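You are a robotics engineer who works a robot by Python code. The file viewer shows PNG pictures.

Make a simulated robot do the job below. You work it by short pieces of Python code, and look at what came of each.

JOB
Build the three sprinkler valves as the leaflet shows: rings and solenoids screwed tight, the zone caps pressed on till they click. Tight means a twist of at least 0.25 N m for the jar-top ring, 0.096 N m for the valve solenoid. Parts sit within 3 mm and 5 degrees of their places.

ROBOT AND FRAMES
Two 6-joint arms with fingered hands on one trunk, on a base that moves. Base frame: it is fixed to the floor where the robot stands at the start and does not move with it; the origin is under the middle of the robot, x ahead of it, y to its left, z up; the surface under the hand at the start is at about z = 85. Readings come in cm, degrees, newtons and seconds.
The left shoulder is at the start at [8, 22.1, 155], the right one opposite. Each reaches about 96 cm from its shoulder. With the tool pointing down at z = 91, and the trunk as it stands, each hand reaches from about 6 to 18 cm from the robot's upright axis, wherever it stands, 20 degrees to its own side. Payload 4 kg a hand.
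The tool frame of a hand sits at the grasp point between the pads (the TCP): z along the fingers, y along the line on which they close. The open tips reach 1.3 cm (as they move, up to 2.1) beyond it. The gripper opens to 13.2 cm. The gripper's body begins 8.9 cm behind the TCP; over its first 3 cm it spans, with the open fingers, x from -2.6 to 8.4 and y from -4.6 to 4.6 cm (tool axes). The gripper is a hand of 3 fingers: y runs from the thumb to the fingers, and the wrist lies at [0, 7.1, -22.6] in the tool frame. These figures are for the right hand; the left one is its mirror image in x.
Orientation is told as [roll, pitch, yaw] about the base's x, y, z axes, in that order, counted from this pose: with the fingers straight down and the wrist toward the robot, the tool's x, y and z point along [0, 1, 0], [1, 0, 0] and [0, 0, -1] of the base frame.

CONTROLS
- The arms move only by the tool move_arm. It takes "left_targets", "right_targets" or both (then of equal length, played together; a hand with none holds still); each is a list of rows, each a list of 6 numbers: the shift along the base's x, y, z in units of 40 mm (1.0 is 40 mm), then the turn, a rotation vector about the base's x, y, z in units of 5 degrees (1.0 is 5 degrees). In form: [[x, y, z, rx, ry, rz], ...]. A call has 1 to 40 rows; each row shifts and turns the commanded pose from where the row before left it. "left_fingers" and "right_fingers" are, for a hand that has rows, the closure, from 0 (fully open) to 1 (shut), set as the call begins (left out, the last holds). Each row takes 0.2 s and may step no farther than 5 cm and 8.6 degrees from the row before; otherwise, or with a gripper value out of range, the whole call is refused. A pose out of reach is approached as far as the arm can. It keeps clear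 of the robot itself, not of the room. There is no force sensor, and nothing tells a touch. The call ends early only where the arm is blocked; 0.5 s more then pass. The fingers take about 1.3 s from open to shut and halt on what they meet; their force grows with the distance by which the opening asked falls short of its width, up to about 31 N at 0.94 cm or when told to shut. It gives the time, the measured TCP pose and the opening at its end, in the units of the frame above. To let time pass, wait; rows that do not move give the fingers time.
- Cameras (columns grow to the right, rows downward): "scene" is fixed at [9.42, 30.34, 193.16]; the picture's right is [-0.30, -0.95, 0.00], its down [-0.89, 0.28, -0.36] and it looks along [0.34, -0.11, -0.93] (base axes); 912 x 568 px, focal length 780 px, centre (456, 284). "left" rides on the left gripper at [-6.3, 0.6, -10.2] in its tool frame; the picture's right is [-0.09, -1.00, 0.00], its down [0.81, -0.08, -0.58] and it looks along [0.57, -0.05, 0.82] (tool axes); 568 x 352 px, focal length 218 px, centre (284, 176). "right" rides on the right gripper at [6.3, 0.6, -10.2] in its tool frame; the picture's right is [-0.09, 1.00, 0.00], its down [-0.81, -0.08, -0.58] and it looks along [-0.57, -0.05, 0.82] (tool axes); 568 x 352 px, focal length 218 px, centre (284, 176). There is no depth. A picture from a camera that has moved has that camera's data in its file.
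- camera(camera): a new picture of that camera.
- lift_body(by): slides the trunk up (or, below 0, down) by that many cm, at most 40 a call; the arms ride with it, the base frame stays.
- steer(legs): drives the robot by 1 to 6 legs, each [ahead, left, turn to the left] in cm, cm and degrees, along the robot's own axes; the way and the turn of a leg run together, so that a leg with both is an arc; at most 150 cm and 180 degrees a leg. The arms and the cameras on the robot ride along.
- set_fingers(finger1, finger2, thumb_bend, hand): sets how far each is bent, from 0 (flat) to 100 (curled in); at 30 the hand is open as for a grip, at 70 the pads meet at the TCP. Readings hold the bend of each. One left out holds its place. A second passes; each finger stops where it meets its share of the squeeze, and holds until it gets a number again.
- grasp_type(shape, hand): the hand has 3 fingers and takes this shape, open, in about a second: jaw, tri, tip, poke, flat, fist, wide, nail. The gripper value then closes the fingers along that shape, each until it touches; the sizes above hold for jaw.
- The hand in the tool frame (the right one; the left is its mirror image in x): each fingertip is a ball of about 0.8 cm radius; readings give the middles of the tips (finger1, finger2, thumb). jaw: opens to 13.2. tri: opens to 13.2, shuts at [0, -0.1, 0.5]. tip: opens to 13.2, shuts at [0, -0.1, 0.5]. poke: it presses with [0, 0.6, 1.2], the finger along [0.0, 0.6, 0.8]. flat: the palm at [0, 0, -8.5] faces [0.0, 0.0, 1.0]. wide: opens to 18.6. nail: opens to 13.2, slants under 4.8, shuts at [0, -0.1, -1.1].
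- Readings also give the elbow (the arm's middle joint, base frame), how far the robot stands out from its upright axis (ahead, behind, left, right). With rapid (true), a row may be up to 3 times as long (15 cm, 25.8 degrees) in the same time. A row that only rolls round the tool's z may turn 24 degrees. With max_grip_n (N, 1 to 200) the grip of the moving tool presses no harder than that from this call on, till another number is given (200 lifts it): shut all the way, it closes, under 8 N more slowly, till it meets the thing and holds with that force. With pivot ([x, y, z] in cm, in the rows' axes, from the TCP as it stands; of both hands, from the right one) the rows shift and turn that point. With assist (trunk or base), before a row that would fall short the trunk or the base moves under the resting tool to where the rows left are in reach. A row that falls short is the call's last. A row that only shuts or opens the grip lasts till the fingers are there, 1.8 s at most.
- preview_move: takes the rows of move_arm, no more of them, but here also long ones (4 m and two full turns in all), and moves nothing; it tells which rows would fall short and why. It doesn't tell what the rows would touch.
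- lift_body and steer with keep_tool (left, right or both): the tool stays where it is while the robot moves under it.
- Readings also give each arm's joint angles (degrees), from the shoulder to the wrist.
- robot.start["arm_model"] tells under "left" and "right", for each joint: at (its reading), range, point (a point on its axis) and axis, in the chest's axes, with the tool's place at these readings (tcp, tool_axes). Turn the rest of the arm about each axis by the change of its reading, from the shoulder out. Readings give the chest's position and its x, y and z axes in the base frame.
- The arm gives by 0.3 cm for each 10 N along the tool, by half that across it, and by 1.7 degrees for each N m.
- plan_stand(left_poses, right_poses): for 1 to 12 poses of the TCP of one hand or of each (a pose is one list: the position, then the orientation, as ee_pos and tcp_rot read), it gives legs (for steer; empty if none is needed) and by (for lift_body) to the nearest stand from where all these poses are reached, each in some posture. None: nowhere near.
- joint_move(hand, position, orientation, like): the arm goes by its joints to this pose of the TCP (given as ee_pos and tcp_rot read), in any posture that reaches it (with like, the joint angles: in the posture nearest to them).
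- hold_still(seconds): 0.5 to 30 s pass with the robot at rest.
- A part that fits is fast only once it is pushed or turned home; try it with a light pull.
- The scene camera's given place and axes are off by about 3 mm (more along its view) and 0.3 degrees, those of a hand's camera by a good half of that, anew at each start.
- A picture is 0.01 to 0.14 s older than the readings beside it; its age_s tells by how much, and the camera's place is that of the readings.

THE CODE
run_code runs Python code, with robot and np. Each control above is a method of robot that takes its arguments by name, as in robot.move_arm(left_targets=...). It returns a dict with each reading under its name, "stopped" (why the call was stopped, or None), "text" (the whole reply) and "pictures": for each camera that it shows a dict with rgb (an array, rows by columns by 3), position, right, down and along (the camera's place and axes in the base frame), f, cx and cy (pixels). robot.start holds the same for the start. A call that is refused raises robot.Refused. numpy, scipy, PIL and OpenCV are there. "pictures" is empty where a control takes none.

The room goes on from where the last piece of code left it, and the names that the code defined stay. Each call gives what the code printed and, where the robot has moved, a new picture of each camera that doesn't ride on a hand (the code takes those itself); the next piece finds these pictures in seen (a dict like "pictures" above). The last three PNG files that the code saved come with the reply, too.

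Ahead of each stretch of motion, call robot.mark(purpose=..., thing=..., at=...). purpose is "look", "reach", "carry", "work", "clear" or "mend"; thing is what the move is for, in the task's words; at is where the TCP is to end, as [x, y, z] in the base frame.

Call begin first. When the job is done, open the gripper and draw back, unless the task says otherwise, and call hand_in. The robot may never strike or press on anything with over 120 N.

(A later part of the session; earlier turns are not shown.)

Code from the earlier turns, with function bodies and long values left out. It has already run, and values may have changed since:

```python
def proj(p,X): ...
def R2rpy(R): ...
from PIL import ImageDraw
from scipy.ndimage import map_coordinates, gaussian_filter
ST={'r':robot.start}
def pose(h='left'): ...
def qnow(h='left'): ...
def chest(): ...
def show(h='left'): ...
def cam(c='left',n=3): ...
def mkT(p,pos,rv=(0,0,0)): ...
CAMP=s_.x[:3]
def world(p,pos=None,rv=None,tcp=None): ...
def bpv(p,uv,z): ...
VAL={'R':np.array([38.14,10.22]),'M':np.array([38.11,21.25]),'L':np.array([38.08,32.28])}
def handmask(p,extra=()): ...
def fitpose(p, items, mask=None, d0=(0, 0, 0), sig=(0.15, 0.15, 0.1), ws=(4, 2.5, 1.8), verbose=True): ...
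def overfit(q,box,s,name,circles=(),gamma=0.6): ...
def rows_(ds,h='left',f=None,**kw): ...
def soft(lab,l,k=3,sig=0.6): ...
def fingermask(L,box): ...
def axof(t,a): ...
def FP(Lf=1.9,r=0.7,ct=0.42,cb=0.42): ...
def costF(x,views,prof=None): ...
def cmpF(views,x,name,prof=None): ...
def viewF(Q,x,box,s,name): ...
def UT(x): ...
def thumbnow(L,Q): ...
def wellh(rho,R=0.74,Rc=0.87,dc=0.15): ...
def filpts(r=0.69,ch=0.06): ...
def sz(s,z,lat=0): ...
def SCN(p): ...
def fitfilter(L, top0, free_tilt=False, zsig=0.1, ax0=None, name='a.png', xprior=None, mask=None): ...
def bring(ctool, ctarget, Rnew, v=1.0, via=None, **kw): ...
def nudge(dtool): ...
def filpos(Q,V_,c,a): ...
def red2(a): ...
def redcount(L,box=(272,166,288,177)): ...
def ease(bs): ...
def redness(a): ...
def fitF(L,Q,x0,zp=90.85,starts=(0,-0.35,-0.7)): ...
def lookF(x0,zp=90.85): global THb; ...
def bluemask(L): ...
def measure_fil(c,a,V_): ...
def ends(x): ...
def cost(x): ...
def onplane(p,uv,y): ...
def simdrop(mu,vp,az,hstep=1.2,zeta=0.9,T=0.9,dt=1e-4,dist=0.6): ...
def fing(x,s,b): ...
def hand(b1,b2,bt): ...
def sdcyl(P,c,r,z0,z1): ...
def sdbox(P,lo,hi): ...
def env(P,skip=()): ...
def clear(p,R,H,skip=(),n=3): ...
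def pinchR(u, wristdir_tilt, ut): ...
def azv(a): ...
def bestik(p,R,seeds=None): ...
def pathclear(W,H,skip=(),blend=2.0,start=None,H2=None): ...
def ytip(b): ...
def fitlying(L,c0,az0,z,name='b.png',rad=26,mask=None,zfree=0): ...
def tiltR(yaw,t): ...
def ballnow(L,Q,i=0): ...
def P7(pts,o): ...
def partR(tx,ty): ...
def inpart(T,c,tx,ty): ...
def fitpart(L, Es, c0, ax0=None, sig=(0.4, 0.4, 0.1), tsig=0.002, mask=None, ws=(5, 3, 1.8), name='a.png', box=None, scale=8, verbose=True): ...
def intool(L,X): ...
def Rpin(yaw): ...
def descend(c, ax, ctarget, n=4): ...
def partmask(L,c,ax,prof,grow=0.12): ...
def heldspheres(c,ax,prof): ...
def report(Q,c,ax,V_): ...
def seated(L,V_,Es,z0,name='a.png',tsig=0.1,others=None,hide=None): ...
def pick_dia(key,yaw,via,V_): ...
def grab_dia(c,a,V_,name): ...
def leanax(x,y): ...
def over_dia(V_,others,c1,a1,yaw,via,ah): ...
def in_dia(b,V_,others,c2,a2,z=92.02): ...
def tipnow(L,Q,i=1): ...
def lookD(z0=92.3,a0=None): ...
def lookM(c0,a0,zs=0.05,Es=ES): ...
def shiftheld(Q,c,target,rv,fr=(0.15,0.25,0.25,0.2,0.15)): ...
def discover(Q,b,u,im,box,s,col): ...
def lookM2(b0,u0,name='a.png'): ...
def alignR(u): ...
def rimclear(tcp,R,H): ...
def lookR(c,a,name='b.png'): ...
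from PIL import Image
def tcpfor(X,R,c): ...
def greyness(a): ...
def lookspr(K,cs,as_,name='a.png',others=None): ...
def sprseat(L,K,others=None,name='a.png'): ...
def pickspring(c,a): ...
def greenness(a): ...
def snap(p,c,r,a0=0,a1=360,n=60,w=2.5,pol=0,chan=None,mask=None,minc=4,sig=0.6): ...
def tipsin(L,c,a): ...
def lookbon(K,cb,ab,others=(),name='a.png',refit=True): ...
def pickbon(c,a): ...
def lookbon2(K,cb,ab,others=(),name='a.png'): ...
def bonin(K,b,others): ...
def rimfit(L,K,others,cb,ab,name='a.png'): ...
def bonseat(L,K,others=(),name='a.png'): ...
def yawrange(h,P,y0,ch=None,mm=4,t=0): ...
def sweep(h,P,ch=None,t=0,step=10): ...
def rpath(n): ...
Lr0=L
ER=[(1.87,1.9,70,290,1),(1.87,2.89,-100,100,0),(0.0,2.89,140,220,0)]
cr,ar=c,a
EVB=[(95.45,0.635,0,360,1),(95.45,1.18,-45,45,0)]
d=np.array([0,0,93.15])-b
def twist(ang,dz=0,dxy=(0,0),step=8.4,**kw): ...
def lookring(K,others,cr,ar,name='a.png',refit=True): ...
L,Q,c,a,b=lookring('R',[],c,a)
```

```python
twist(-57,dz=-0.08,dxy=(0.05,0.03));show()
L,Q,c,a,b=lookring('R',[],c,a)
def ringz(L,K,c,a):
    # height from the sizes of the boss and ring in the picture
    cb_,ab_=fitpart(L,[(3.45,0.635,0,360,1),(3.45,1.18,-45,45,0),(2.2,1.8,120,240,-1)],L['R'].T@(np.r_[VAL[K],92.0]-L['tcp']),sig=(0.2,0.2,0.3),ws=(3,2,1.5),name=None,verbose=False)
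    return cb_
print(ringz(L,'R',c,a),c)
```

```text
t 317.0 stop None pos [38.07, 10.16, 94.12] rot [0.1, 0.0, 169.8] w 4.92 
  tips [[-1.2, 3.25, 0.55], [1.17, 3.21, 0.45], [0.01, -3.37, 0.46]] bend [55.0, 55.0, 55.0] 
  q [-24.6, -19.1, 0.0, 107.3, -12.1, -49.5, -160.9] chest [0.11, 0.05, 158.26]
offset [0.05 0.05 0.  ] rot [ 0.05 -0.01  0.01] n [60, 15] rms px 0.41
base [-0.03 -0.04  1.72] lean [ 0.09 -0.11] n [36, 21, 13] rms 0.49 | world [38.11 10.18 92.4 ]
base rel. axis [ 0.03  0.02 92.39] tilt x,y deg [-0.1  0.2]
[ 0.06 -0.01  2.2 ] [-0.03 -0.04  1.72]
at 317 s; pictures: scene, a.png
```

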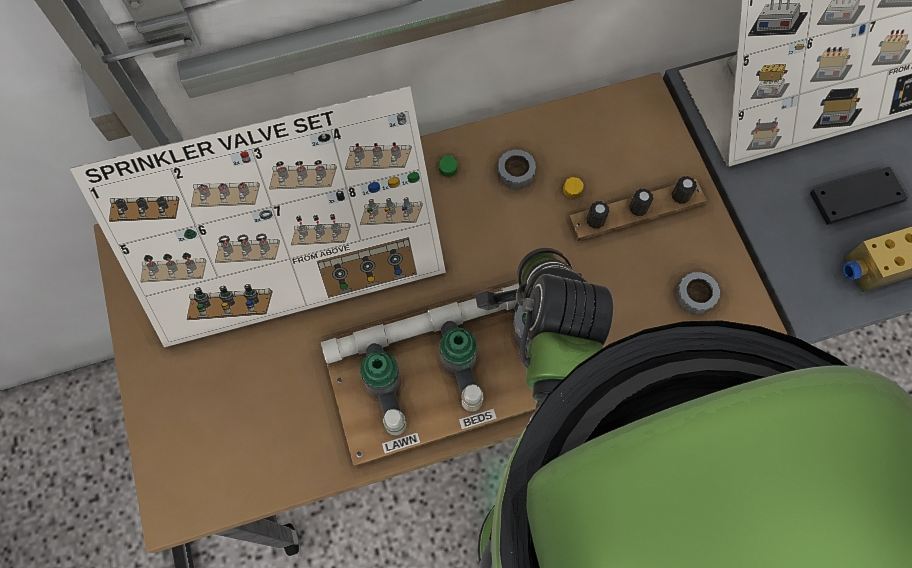

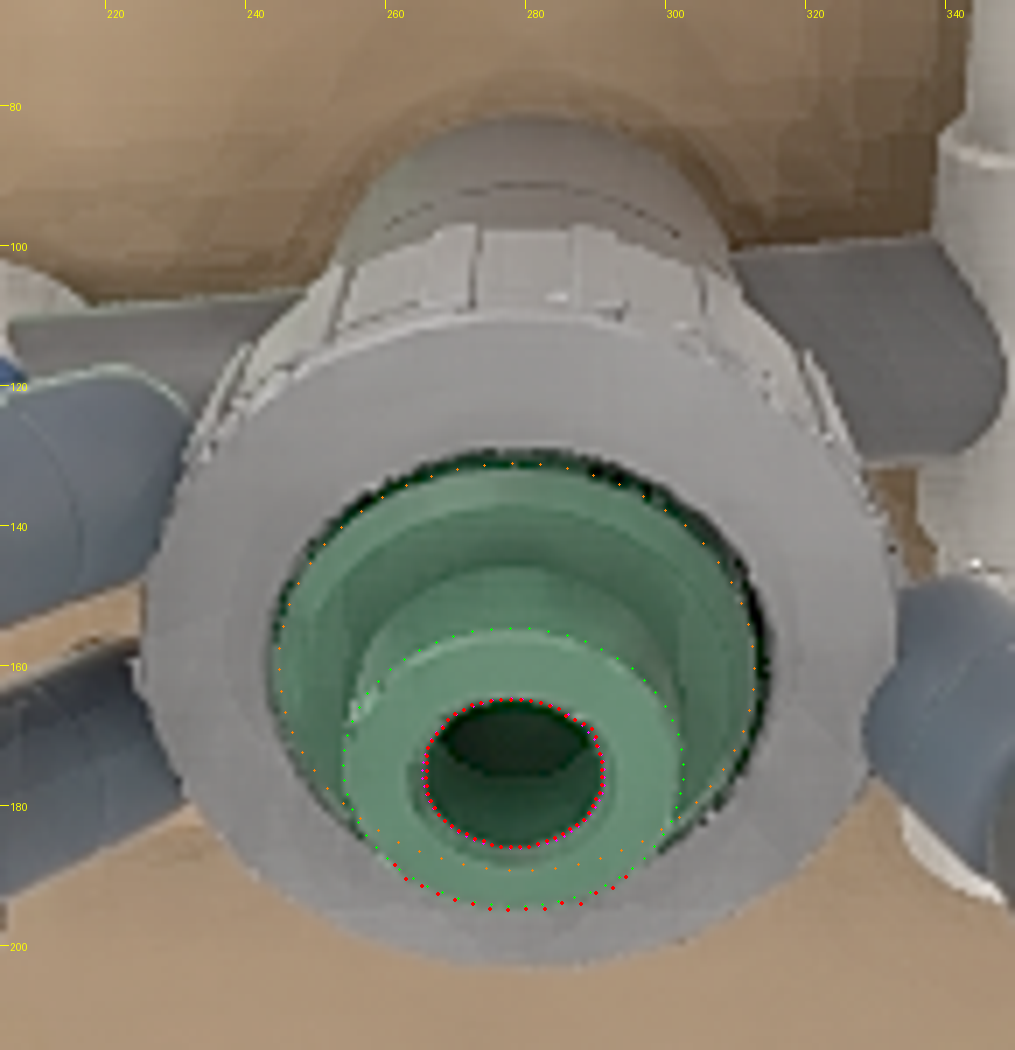

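```python
def unwind(ang,f=0.48,dz=0,dxy=(0,0)):
    w=np.array([0.08,0.17,0.21,0.21,0.19,0.1,0.04]);w/=w.sum()
    rows=[(dxy[0],dxy[1],dz)]+[(0,0,0,0,0,ang*x) for x in w]
    if not(dz or dxy[0] or dxy[1]):return rows_(rows,f=f)
    return rows_([(0,0,0)]+rows,f=f)
HIST=[]
unwind(100);show()
L,Q,c,a,b=lookring('R',['M'],c,a);HIST.append(L)
```

```text
t 320.0 stop None pos [37.95, 10.14, 93.77] rot [0.3, -0.1, -90.3] w 6.87 
  tips [[-1.15, 4.23, 0.46], [1.15, 4.19, 0.47], [-0.01, -4.37, 0.45]] bend [49.0, 49.0, 49.0] 
  q [-32.5, -4.1, 0.0, 93.6, -35.3, -109.4, -63.8] chest [0.29, -0.05, 158.17]
offset [0.2  0.04 0.15] rot [-0.13  0.08  0.3 ] n [60, 12, 26, 19] rms px 0.32
base [ 0.06 -0.09  1.45] lean [ 0.4  -0.31] n [32, 31, 12] rms 0.45 | world [38.02 10.23 92.32]
base rel. axis [ 0.05  0.06 92.46] tilt x,y deg [-0.6 -0.1]
at 320 s; pictures: scene, a.png
```

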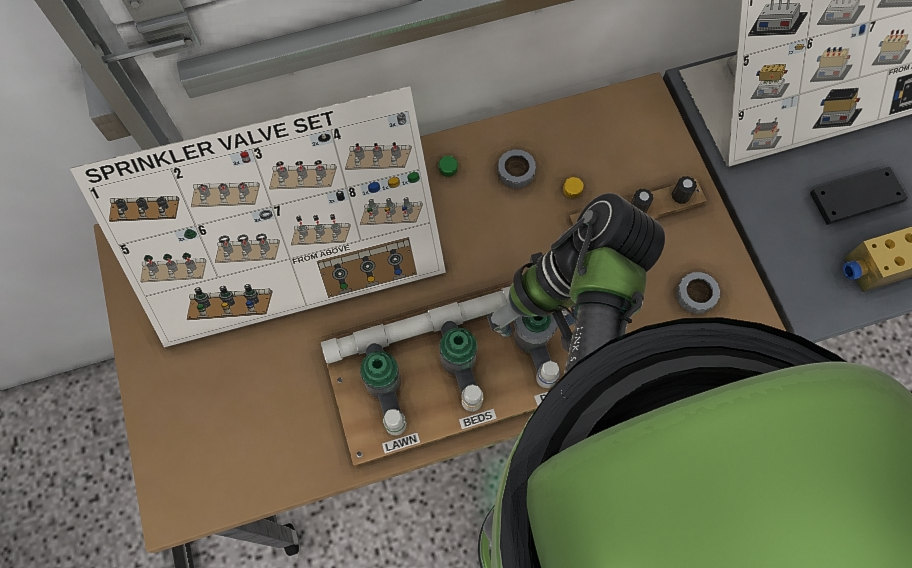

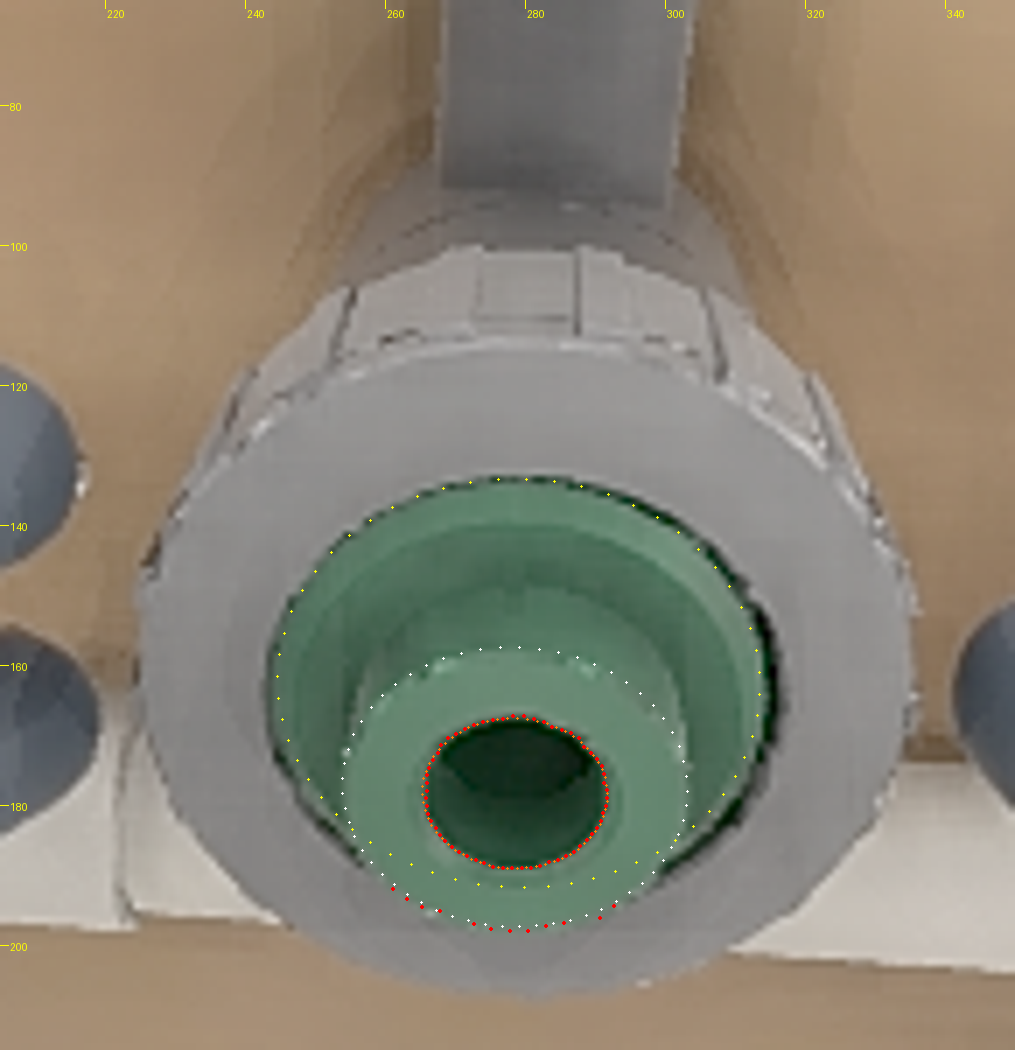

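```python
def unwrap(P,cxy,z,r0,r1,n=720,m=40):
    an=np.radians(np.linspace(0,360,n,endpoint=False));rs=np.linspace(r1,r0,m)
    X=np.stack([cxy[0]+rs[:,None]*np.cos(an),cxy[1]+rs[:,None]*np.sin(an),np.full((m,n),z)],-1)
    uv=proj(P,X.reshape(-1,3));a=P['rgb'].astype(float)
    return np.stack([map_coordinates(a[...,j],[uv[:,1]-.5,uv[:,0]-.5],order=3) for j in range(3)],-1).reshape(m,n,3)
U=unwrap(world(Lr0),[39.28,-5.02],86.97,2.6,3.2,n=1080,m=120)
im=Image.fromarray(np.clip((U-60)*2,0,255).astype(np.uint8));d=ImageDraw.Draw(im)
for t in range(0,360,20):d.text((t*3,0),str(t),fill=(255,255,0));d.line([t*3,0,t*3,12],fill=(255,255,0))
def wall(P,c,r,z0,z1,a0,a1,n,m):
    an=np.radians(np.linspace(a0,a1,n));zs=np.linspace(z1,z0,m)
    X=np.stack([c[0]+r*np.cos(an)+0*zs[:,None],c[1]+r*np.sin(an)+0*zs[:,None],zs[:,None]+0*an],-1)
    uv=proj(P,X.reshape(-1,3));a=P['rgb'].astype(float)
    return np.stack([map_coordinates(a[...,j],[uv[:,1]-.5,uv[:,0]-.5],order=3) for j in range(3)],-1).reshape(m,n,3)
U2=wall(Q,[38.19,10.28],2.88,92.3,94.5,120,240,1080,150)
im2=Image.fromarray(np.clip((U2-50)*2.2,0,255).astype(np.uint8));d=ImageDraw.Draw(im2)
for t in range(120,240,10):d.text(((t-120)*9,0),str(t),fill=(255,255,0));d.line([(t-120)*9,0,(t-120)*9,12],fill=(255,255,0))
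o=Image.new('RGB',(1080,280));o.paste(im,(0,0));o.paste(im2,(0,130));o.save('a.png')
```

```text
at 320 s; pictures: a.png
```

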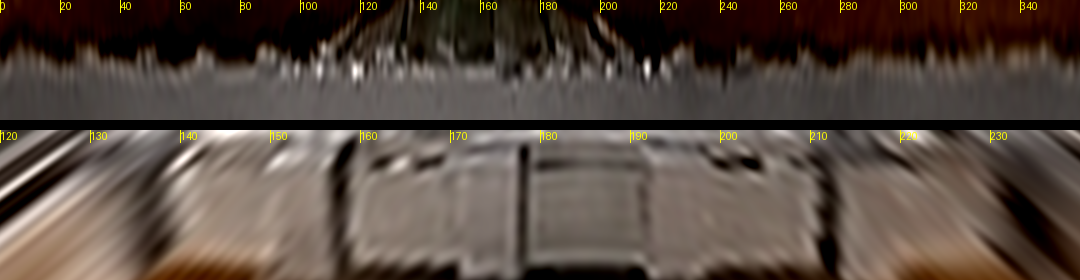

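```python
def stroke(ang,n_grip=12,press=0.15,adv=0.08,f=0.8,dxy=(0,0),step=8.4):
    n=int(np.ceil(abs(ang)/step))+1
    w=np.ones(n);w[0]=w[-1]=0.5;w/=w.sum()
    rows=[(0,0,0)]+[np.r_[np.array(dxy)*w[i],-adv*w[i]-(press/2 if i<2 else 0),0,0,-ang*w[i]] for i in range(n)]
    return rows_(rows,f=f,max_grip_n=n_grip)
def unwind(ang,f=0.48,dz=0,dxy=(0,0)):
    w=np.array([0.08,0.17,0.21,0.21,0.19,0.1,0.04]);w/=w.sum()
    first=[(dxy[0],dxy[1],dz)] if (dz or dxy[0] or dxy[1]) else [(0,0,0)]
    return rows_(first+[(0,0,0,0,0,ang*x) for x in w],f=f)
y0=R2rpy(pose()[1])[2]
stroke(103);show();print('turned',(y0-R2rpy(pose()[1])[2])%360)
L,Q,c,a,b=lookring('R',[],[0,-0.03,1.45],a,name='b.png');HIST.append(L)
```

```text
t 324.2 stop None pos [38.14, 10.16, 93.62] rot [0.1, 0.0, 166.6] w 5.04 
  tips [[-1.16, 3.18, 0.5], [1.17, 3.17, 0.43], [0.02, -3.48, 0.38]] bend [56.0, 56.0, 54.0] 
  q [-23.8, -19.2, 0.0, 106.6, -9.0, -48.0, -165.9] chest [0.07, -0.01, 158.38]
turned 103.10000000000002
offset [-0.02  0.08  0.03] rot [ 0.02 -0.   -0.  ] n [55, 15] rms px 0.41
base [ 0.   -0.06  1.35] lean [-0.01 -0.12] n [30, 23, 13] rms 0.42 | world [38.2  10.14 92.27]
base rel. axis [ 0.03  0.   92.3 ] tilt x,y deg [-0.1  0.1]
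at 324 s; pictures: scene, b.png
```

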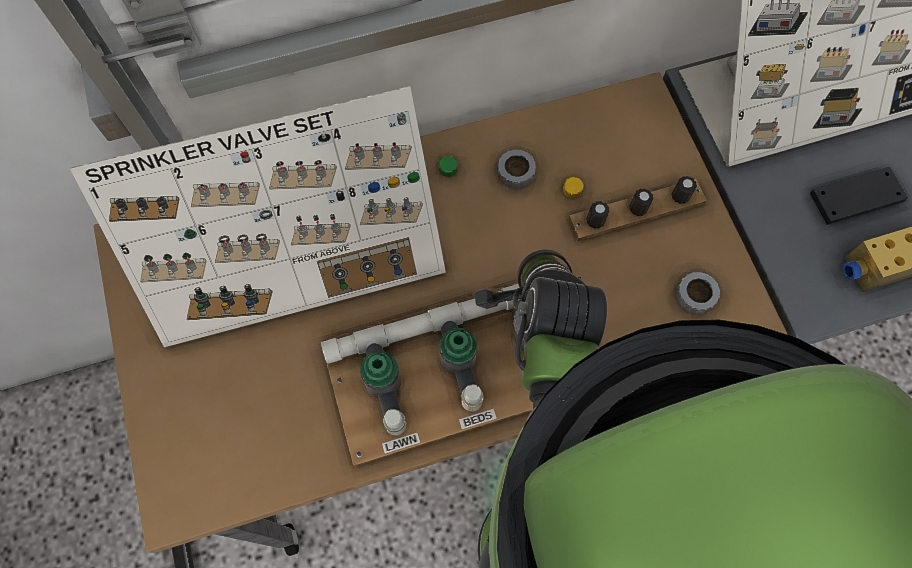

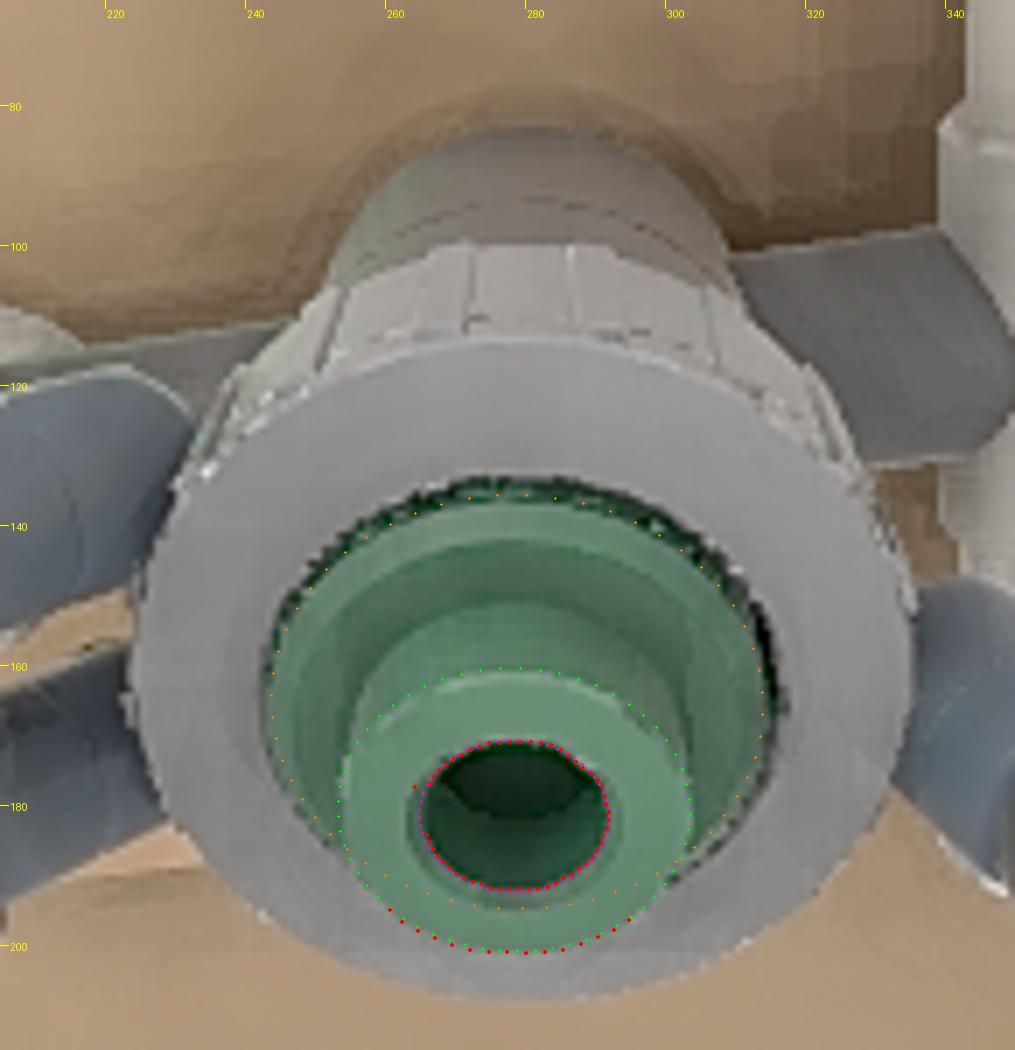

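```python
def ribphase(L,c,a,spec,k):
    q=inpart(mkT(L,CAMP),np.array(c),a[0]/a[2],a[1]/a[2]);azq=np.degrees(np.arctan2(-q['position'][1],-q['position'][0]));m=handmask(L);Z=0;N=0
    for z,r,a0,a1 in spec:
        uv=snap(q,np.r_[0,0,z],r,azq+a0,azq+a1,n=int((a1-a0)/1.5),w=2.2,pol=0,mask=m,sig=0.4)
        if len(uv)<10:continue
        X=bpv(q,uv,z);th=np.unwrap(np.arctan2(X[:,1],X[:,0]));rr=np.hypot(X[:,0],X[:,1])
        rr=np.clip(rr-np.polyval(np.polyfit(th-th.mean(),rr,2),th-th.mean()),-0.07,0.07);Z+=(rr*np.exp(1j*k*th)).sum();N+=len(rr)
    return round(float(np.degrees(np.angle(Z))/k),1),round(float(abs(Z)/max(N,1)*2),3)
RS=[(1.87,2.89,-60,60),(0.0,2.89,140,220)]
for Lh,c0 in zip(HIST,([0.06,-0.09,1.45],[0,-0.06,1.35])):print(ribphase(Lh,c0,[0,0,1],RS,18))
def quiet(fn,*a,**k):
    import io,contextlib
    with contextlib.redirect_stdout(io.StringIO()):return fn(*a,**k)
def yaw():return R2rpy(pose()[1])[2]
def cycle(K,ang,dz,c,a,n_grip=12,adv=0.1,others=(),press=0.0):
    unwind(ang,dz=dz);y0=yaw();q0_=qnow('left')
    L0,Q0,c0,a0,b0=quiet(lookring,K,list(others),c,a,name='b.png');ph0=ribphase(L0,c0,a0,RS,18)
    stroke(ang,n_grip=n_grip,press=press,adv=adv);y1=yaw()
    L1,Q1,c1,a1,b1=quiet(lookring,K,[],c0,a0,name='a.png');ph1=ribphase(L1,c1,a1,RS,18)
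    slip=(ph1[0]-ph0[0]+10)%20-10;lag=ang-(y0-y1)%360
    print('t',round(ST['r']['time'],1) if 'time' in ST['r'] else '', 'y0',y0,'y1',y1,'lag',round(lag,2),'slip',round(slip,1),ph0,ph1,'| c0',c0,'c1',c1,'b0',b0,'b1',b1,'chest',chest(),'tips x',L1['tips'][:,0])
    HIST.extend([L0,L1]);return c1,a1,b1,lag,slip
for i in range(2):
    c,a,b,lag,slip=cycle('R',103,0.35 if i==0 else 0.05,[c[0],c[1],1.6],a,others=['M'])
    if lag>0.45 or abs(slip)>3:break
```

```text
(-5.8, 0.014)
(-4.9, 0.014)
t  y0 -90.1 y1 166.9 lag 0.0 slip 0.9 (-7.4, 0.02) (-6.5, 0.014) | c0 [-0.09 -0.04  1.59] c1 [-0.07 -0.07  1.59] b0 [ 0.01  0.04 92.42] b1 [ 0.05  0.07 92.3 ] chest [  0.18  -0.01 158.27] tips x [-1.19  1.2  -0.02]
t  y0 -90.19999999999999 y1 167.1 lag 0.3 slip -0.2 (-9.4, 0.016) (-9.6, 0.017) | c0 [ 0.02 -0.1   1.59] c1 [-0.02 -0.06  1.6 ] b0 [ 0.    0.05 92.33] b1 [ 0.06 -0.03 92.1 ] chest [  0.19  -0.01 158.27] tips x [-1.23  1.27  0.01]
at 338 s; pictures: scene, b.png, a.png
```

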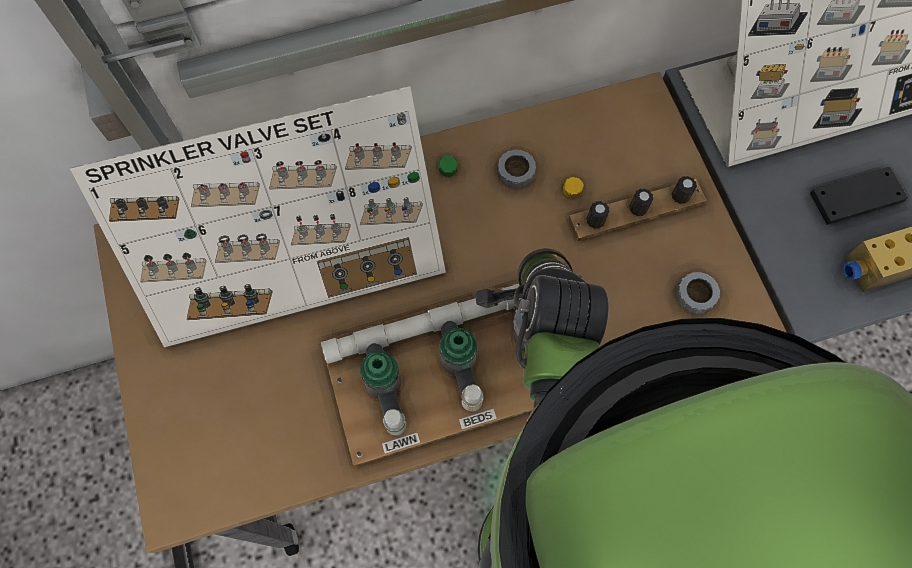

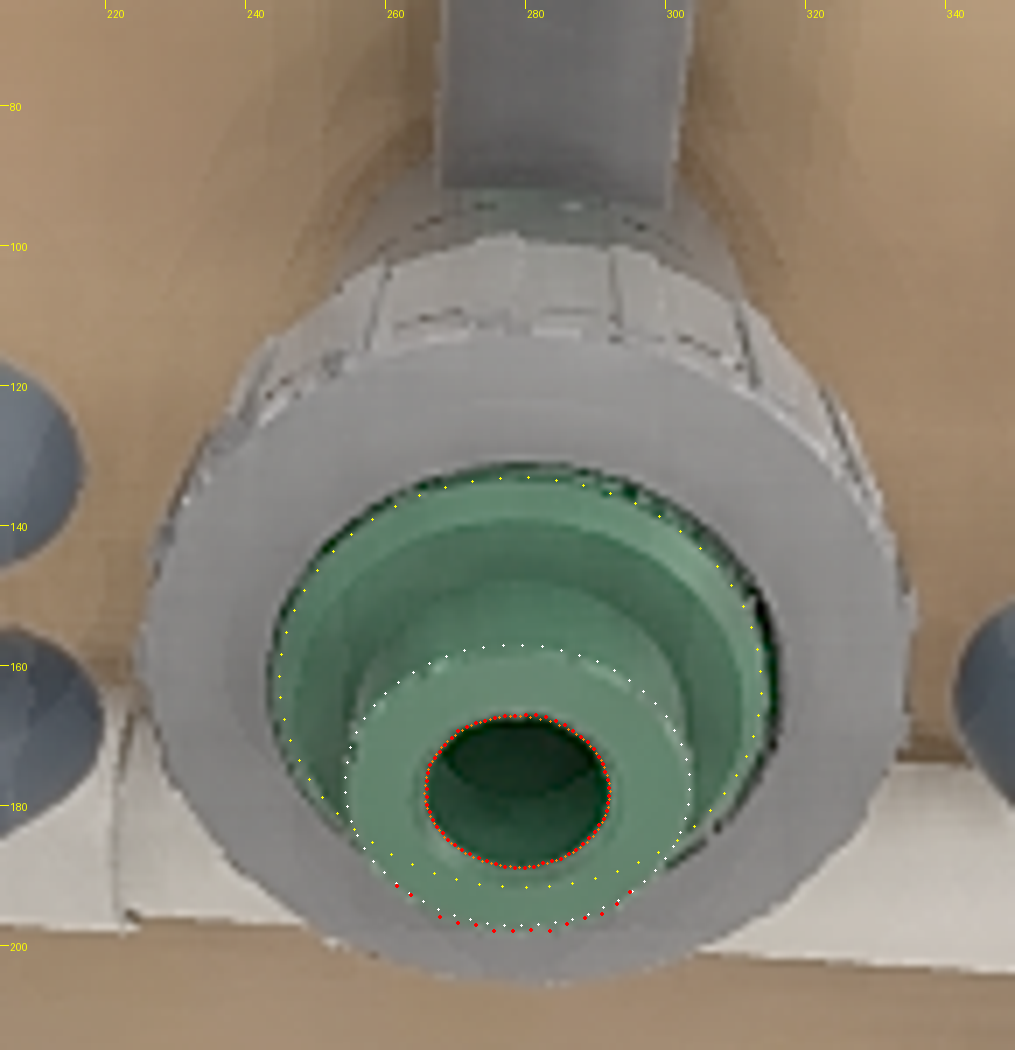

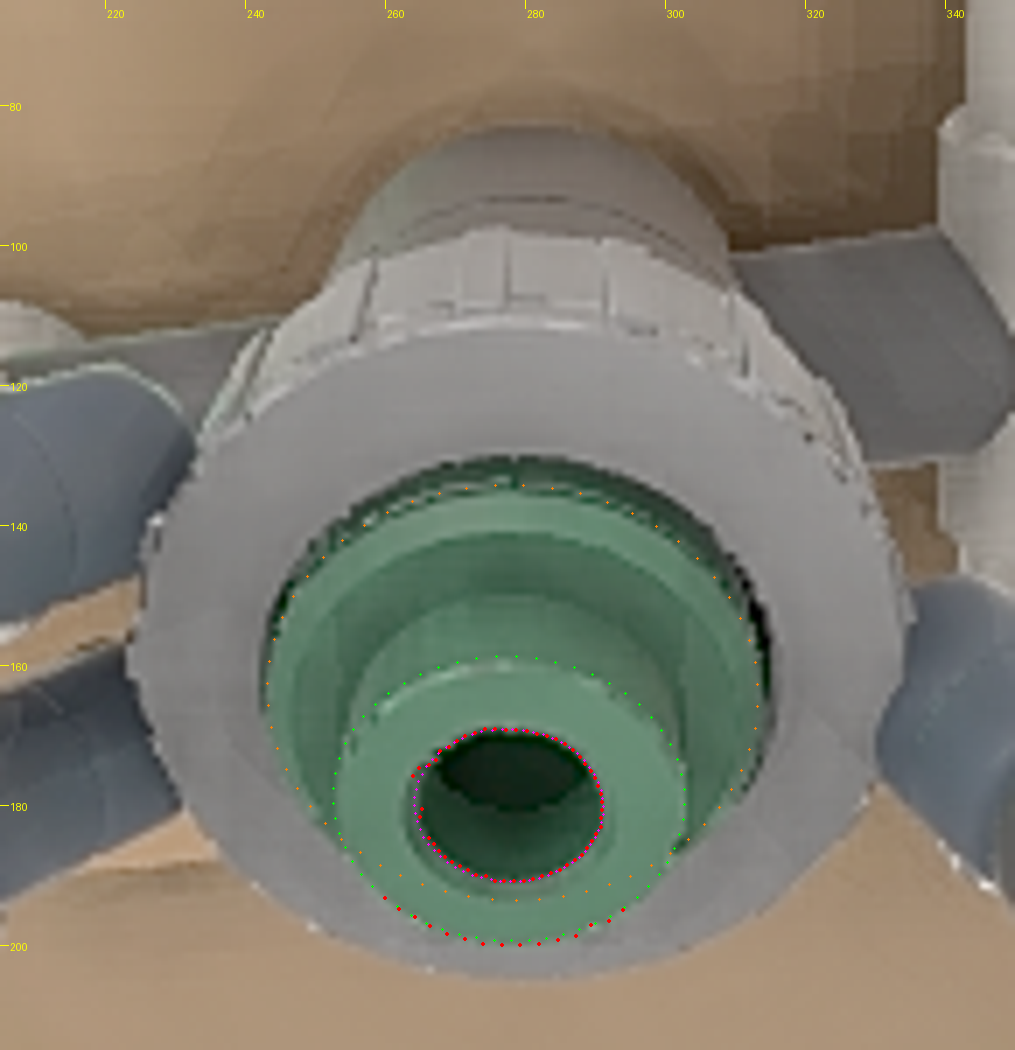

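```python
for i in range(3):
    c,a,b,lag,slip=cycle('R',103,0.0,[c[0],c[1],1.6],a,others=['M'],adv=0.085)
    if lag>0.45 or abs(slip)>2.5:break
```

```text
t  y0 -90.29999999999998 y1 167.1 lag 0.4 slip 1.3 (7.5, 0.018) (8.8, 0.019) | c0 [-0.04 -0.07  1.64] c1 [-0.02 -0.04  1.58] b0 [ 0.03  0.05 92.22] b1 [ 0.05  0.06 92.12] chest [  0.33  -0.06 158.14] tips x [-1.17  1.14 -0.09]
t  y0 -90.1 y1 167.0 lag 0.1 slip -0.4 (4.8, 0.02) (4.4, 0.013) | c0 [-0.03 -0.13  1.5 ] c1 [-0.03 -0.08  1.48] b0 [ 0.05  0.06 92.11] b1 [ 0.06  0.05 92.01] chest [  0.2   -0.08 158.36] tips x [-1.14  1.23  0.  ]
t  y0 -89.9 y1 167.1 lag 0.0 slip -0.7 (3.1, 0.02) (2.4, 0.02) | c0 [ 0.02 -0.07  1.57] c1 [-0.01 -0.02  1.5 ] b0 [ 0.04  0.06 92.03] b1 [ 0.05  0.07 91.96] chest [  0.17  -0.06 158.36] tips x [-1.22  1.16  0.04]
at 359 s; pictures: scene, b.png, a.png
```

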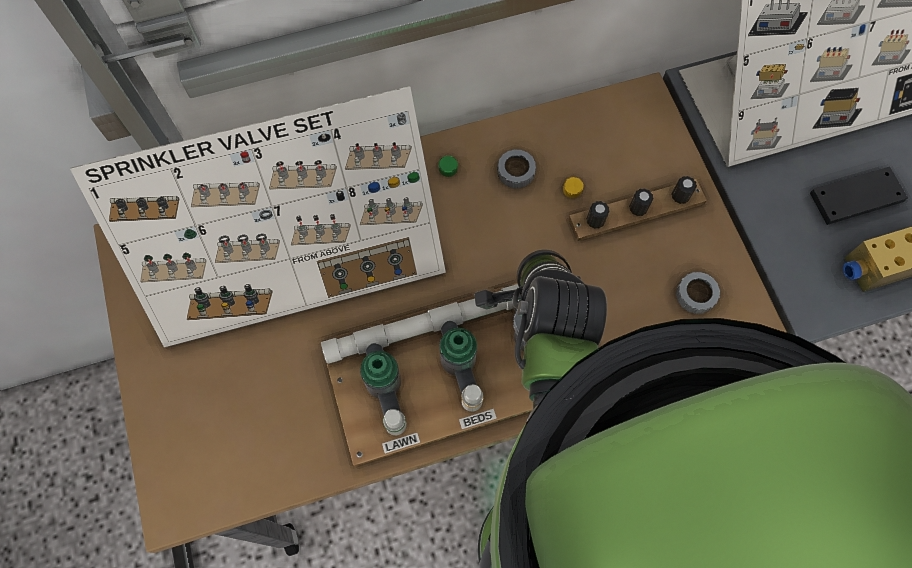

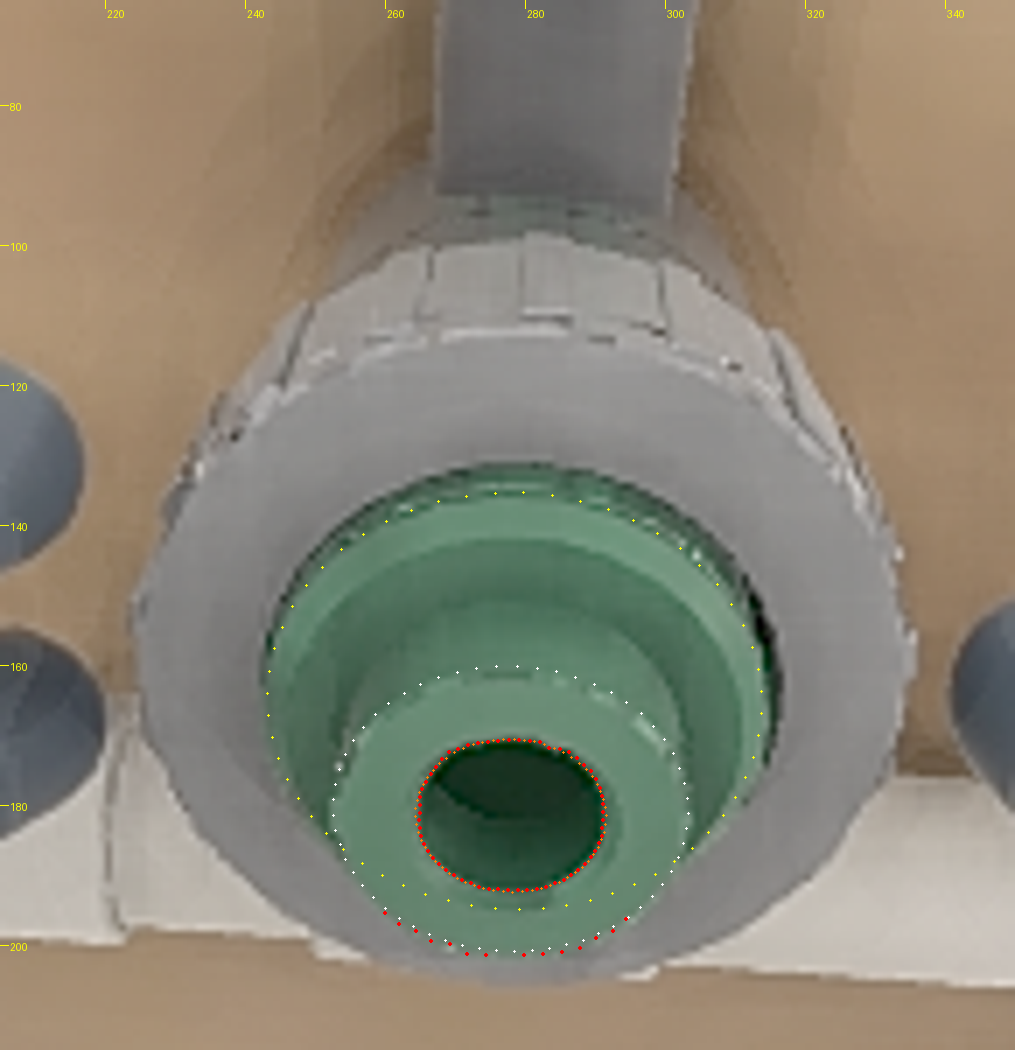

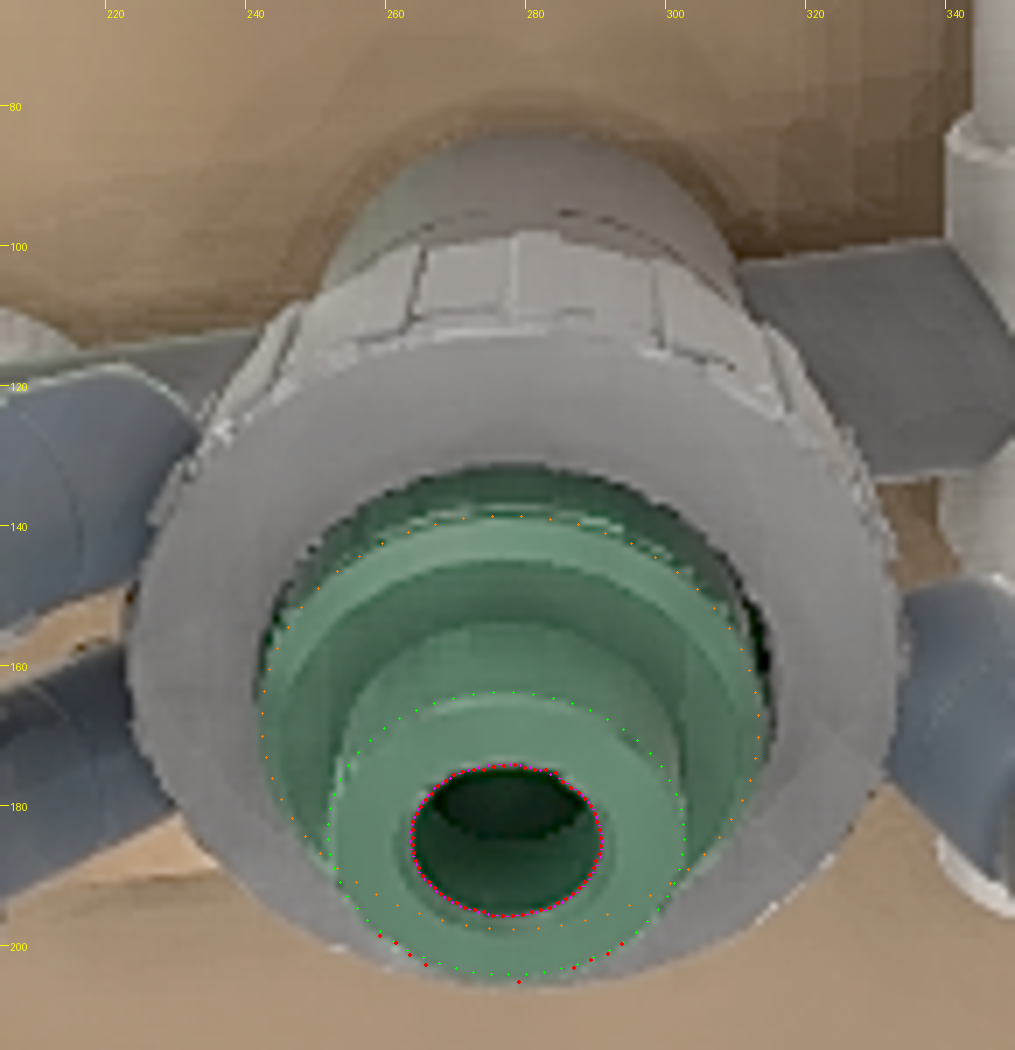

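```python
ER=[(1.87,1.9,100,260,1),(1.87,2.89,-100,-35,0),(1.87,2.89,35,100,0),(0.0,2.89,140,220,0)]
RS=[(1.87,2.89,-60,-30),(1.87,2.89,30,60),(0.0,2.89,135,225)]
for i in range(3):
    c,a,b,lag,slip=cycle('R',103,0.02,[c[0],c[1],1.55],a,others=['M'],adv=0.085)
    if lag>0.45 or abs(slip)>2.5:break
```

```text
t  y0 -89.89999999999999 y1 166.9 lag -0.2 slip 0.0 (0.1, 0.012) (0.1, 0.022) | c0 [ 0.   -0.07  1.56] c1 [ 0.01 -0.04  1.51] b0 [ 0.04  0.04 91.94] b1 [ 0.04  0.04 91.82] chest [  0.22   0.02 158.3 ] tips x [-1.24  1.2   0.01]
t  y0 -89.99999999999999 y1 167.1 lag 0.1 slip 0.3 (-3.1, 0.018) (-2.8, 0.021) | c0 [ 0.11 -0.12  1.53] c1 [ 0.03 -0.07  1.54] b0 [ 0.04  0.05 91.87] b1 [ 0.05  0.01 91.71] chest [  0.18   0.01 158.35] tips x [-1.15  1.33 -0.03]
t  y0 -89.9 y1 167.0 lag -0.1 slip 0.0 (-6.1, 0.02) (-6.1, 0.021) | c0 [ 0.05 -0.09  1.54] c1 [ 0.04 -0.04  1.49] b0 [ 0.04  0.05 91.78] b1 [ 0.05  0.   91.61] chest [  0.22   0.06 158.26] tips x [-1.19  1.12 -0.01]
at 381 s; pictures: scene, b.png, a.png
```

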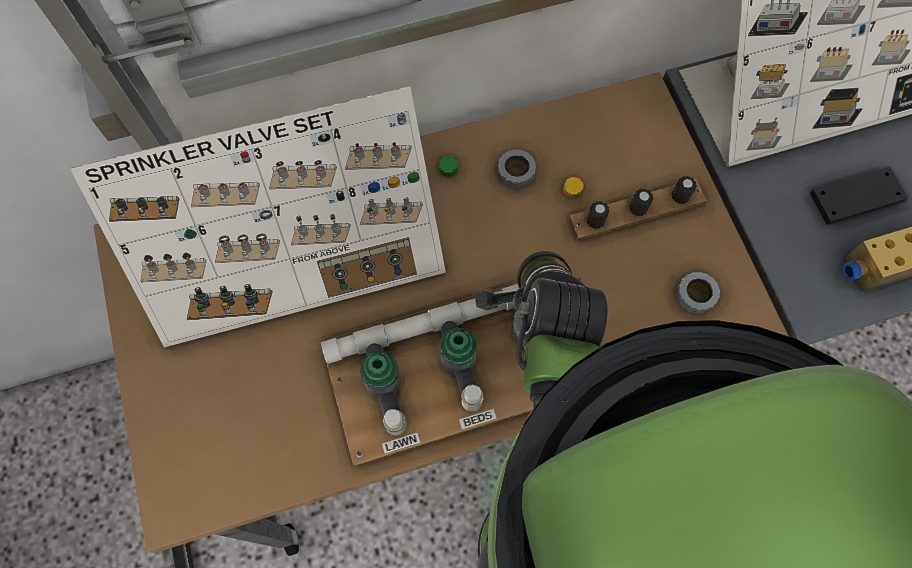

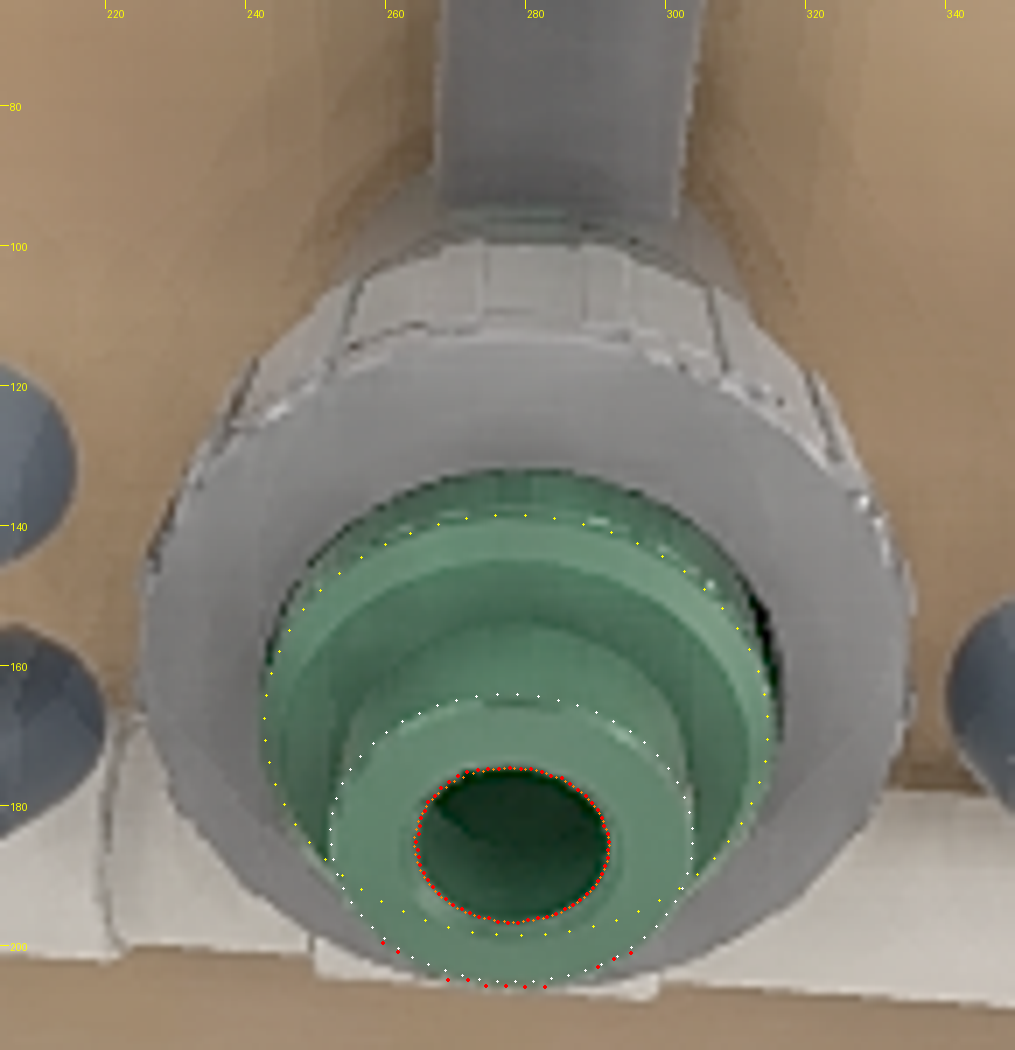

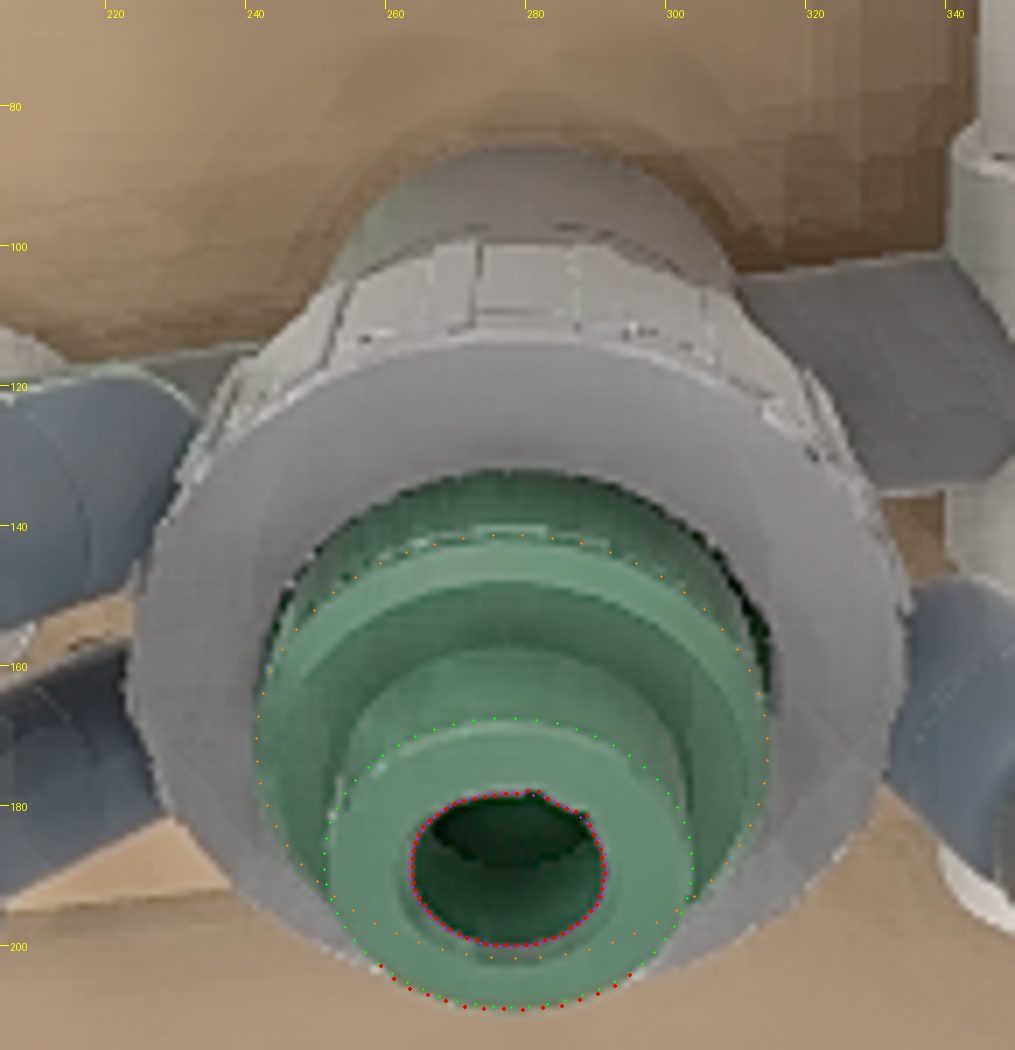

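```python
for i in range(3):
    c,a,b,lag,slip=cycle('R',103,0.04,[c[0],c[1],1.55],a,others=['M'],adv=0.085,n_grip=10)
    if lag>0.45 or abs(slip)>2.0:break
show()
```

```text
t  y0 -89.9 y1 168.00000000000003 lag 0.9 slip 1.1 (-9.1, 0.019) (-8.0, 0.017) | c0 [ 0.03 -0.09  1.52] c1 [ 0.22 -0.1   1.49] b0 [ 0.04  0.05 91.7 ] b1 [ 0.05 -0.   91.55] chest [  0.26   0.02 158.18] tips x [-1.23  1.2   0.  ]
t 388.1 stop None pos [38.1, 10.37, 93.02] rot [-0.2, 0.1, 168.0] w 5.07 
  tips [[-1.23, 3.13, 0.52], [1.2, 3.18, 0.42], [0.0, -3.48, 0.42]] bend [56.0, 55.0, 54.0] 
  q [-24.2, -19.1, 0.0, 105.5, -11.1, -47.4, -163.1] chest [0.26, 0.02, 158.18]
at 388 s; pictures: scene, b.png, a.png
```

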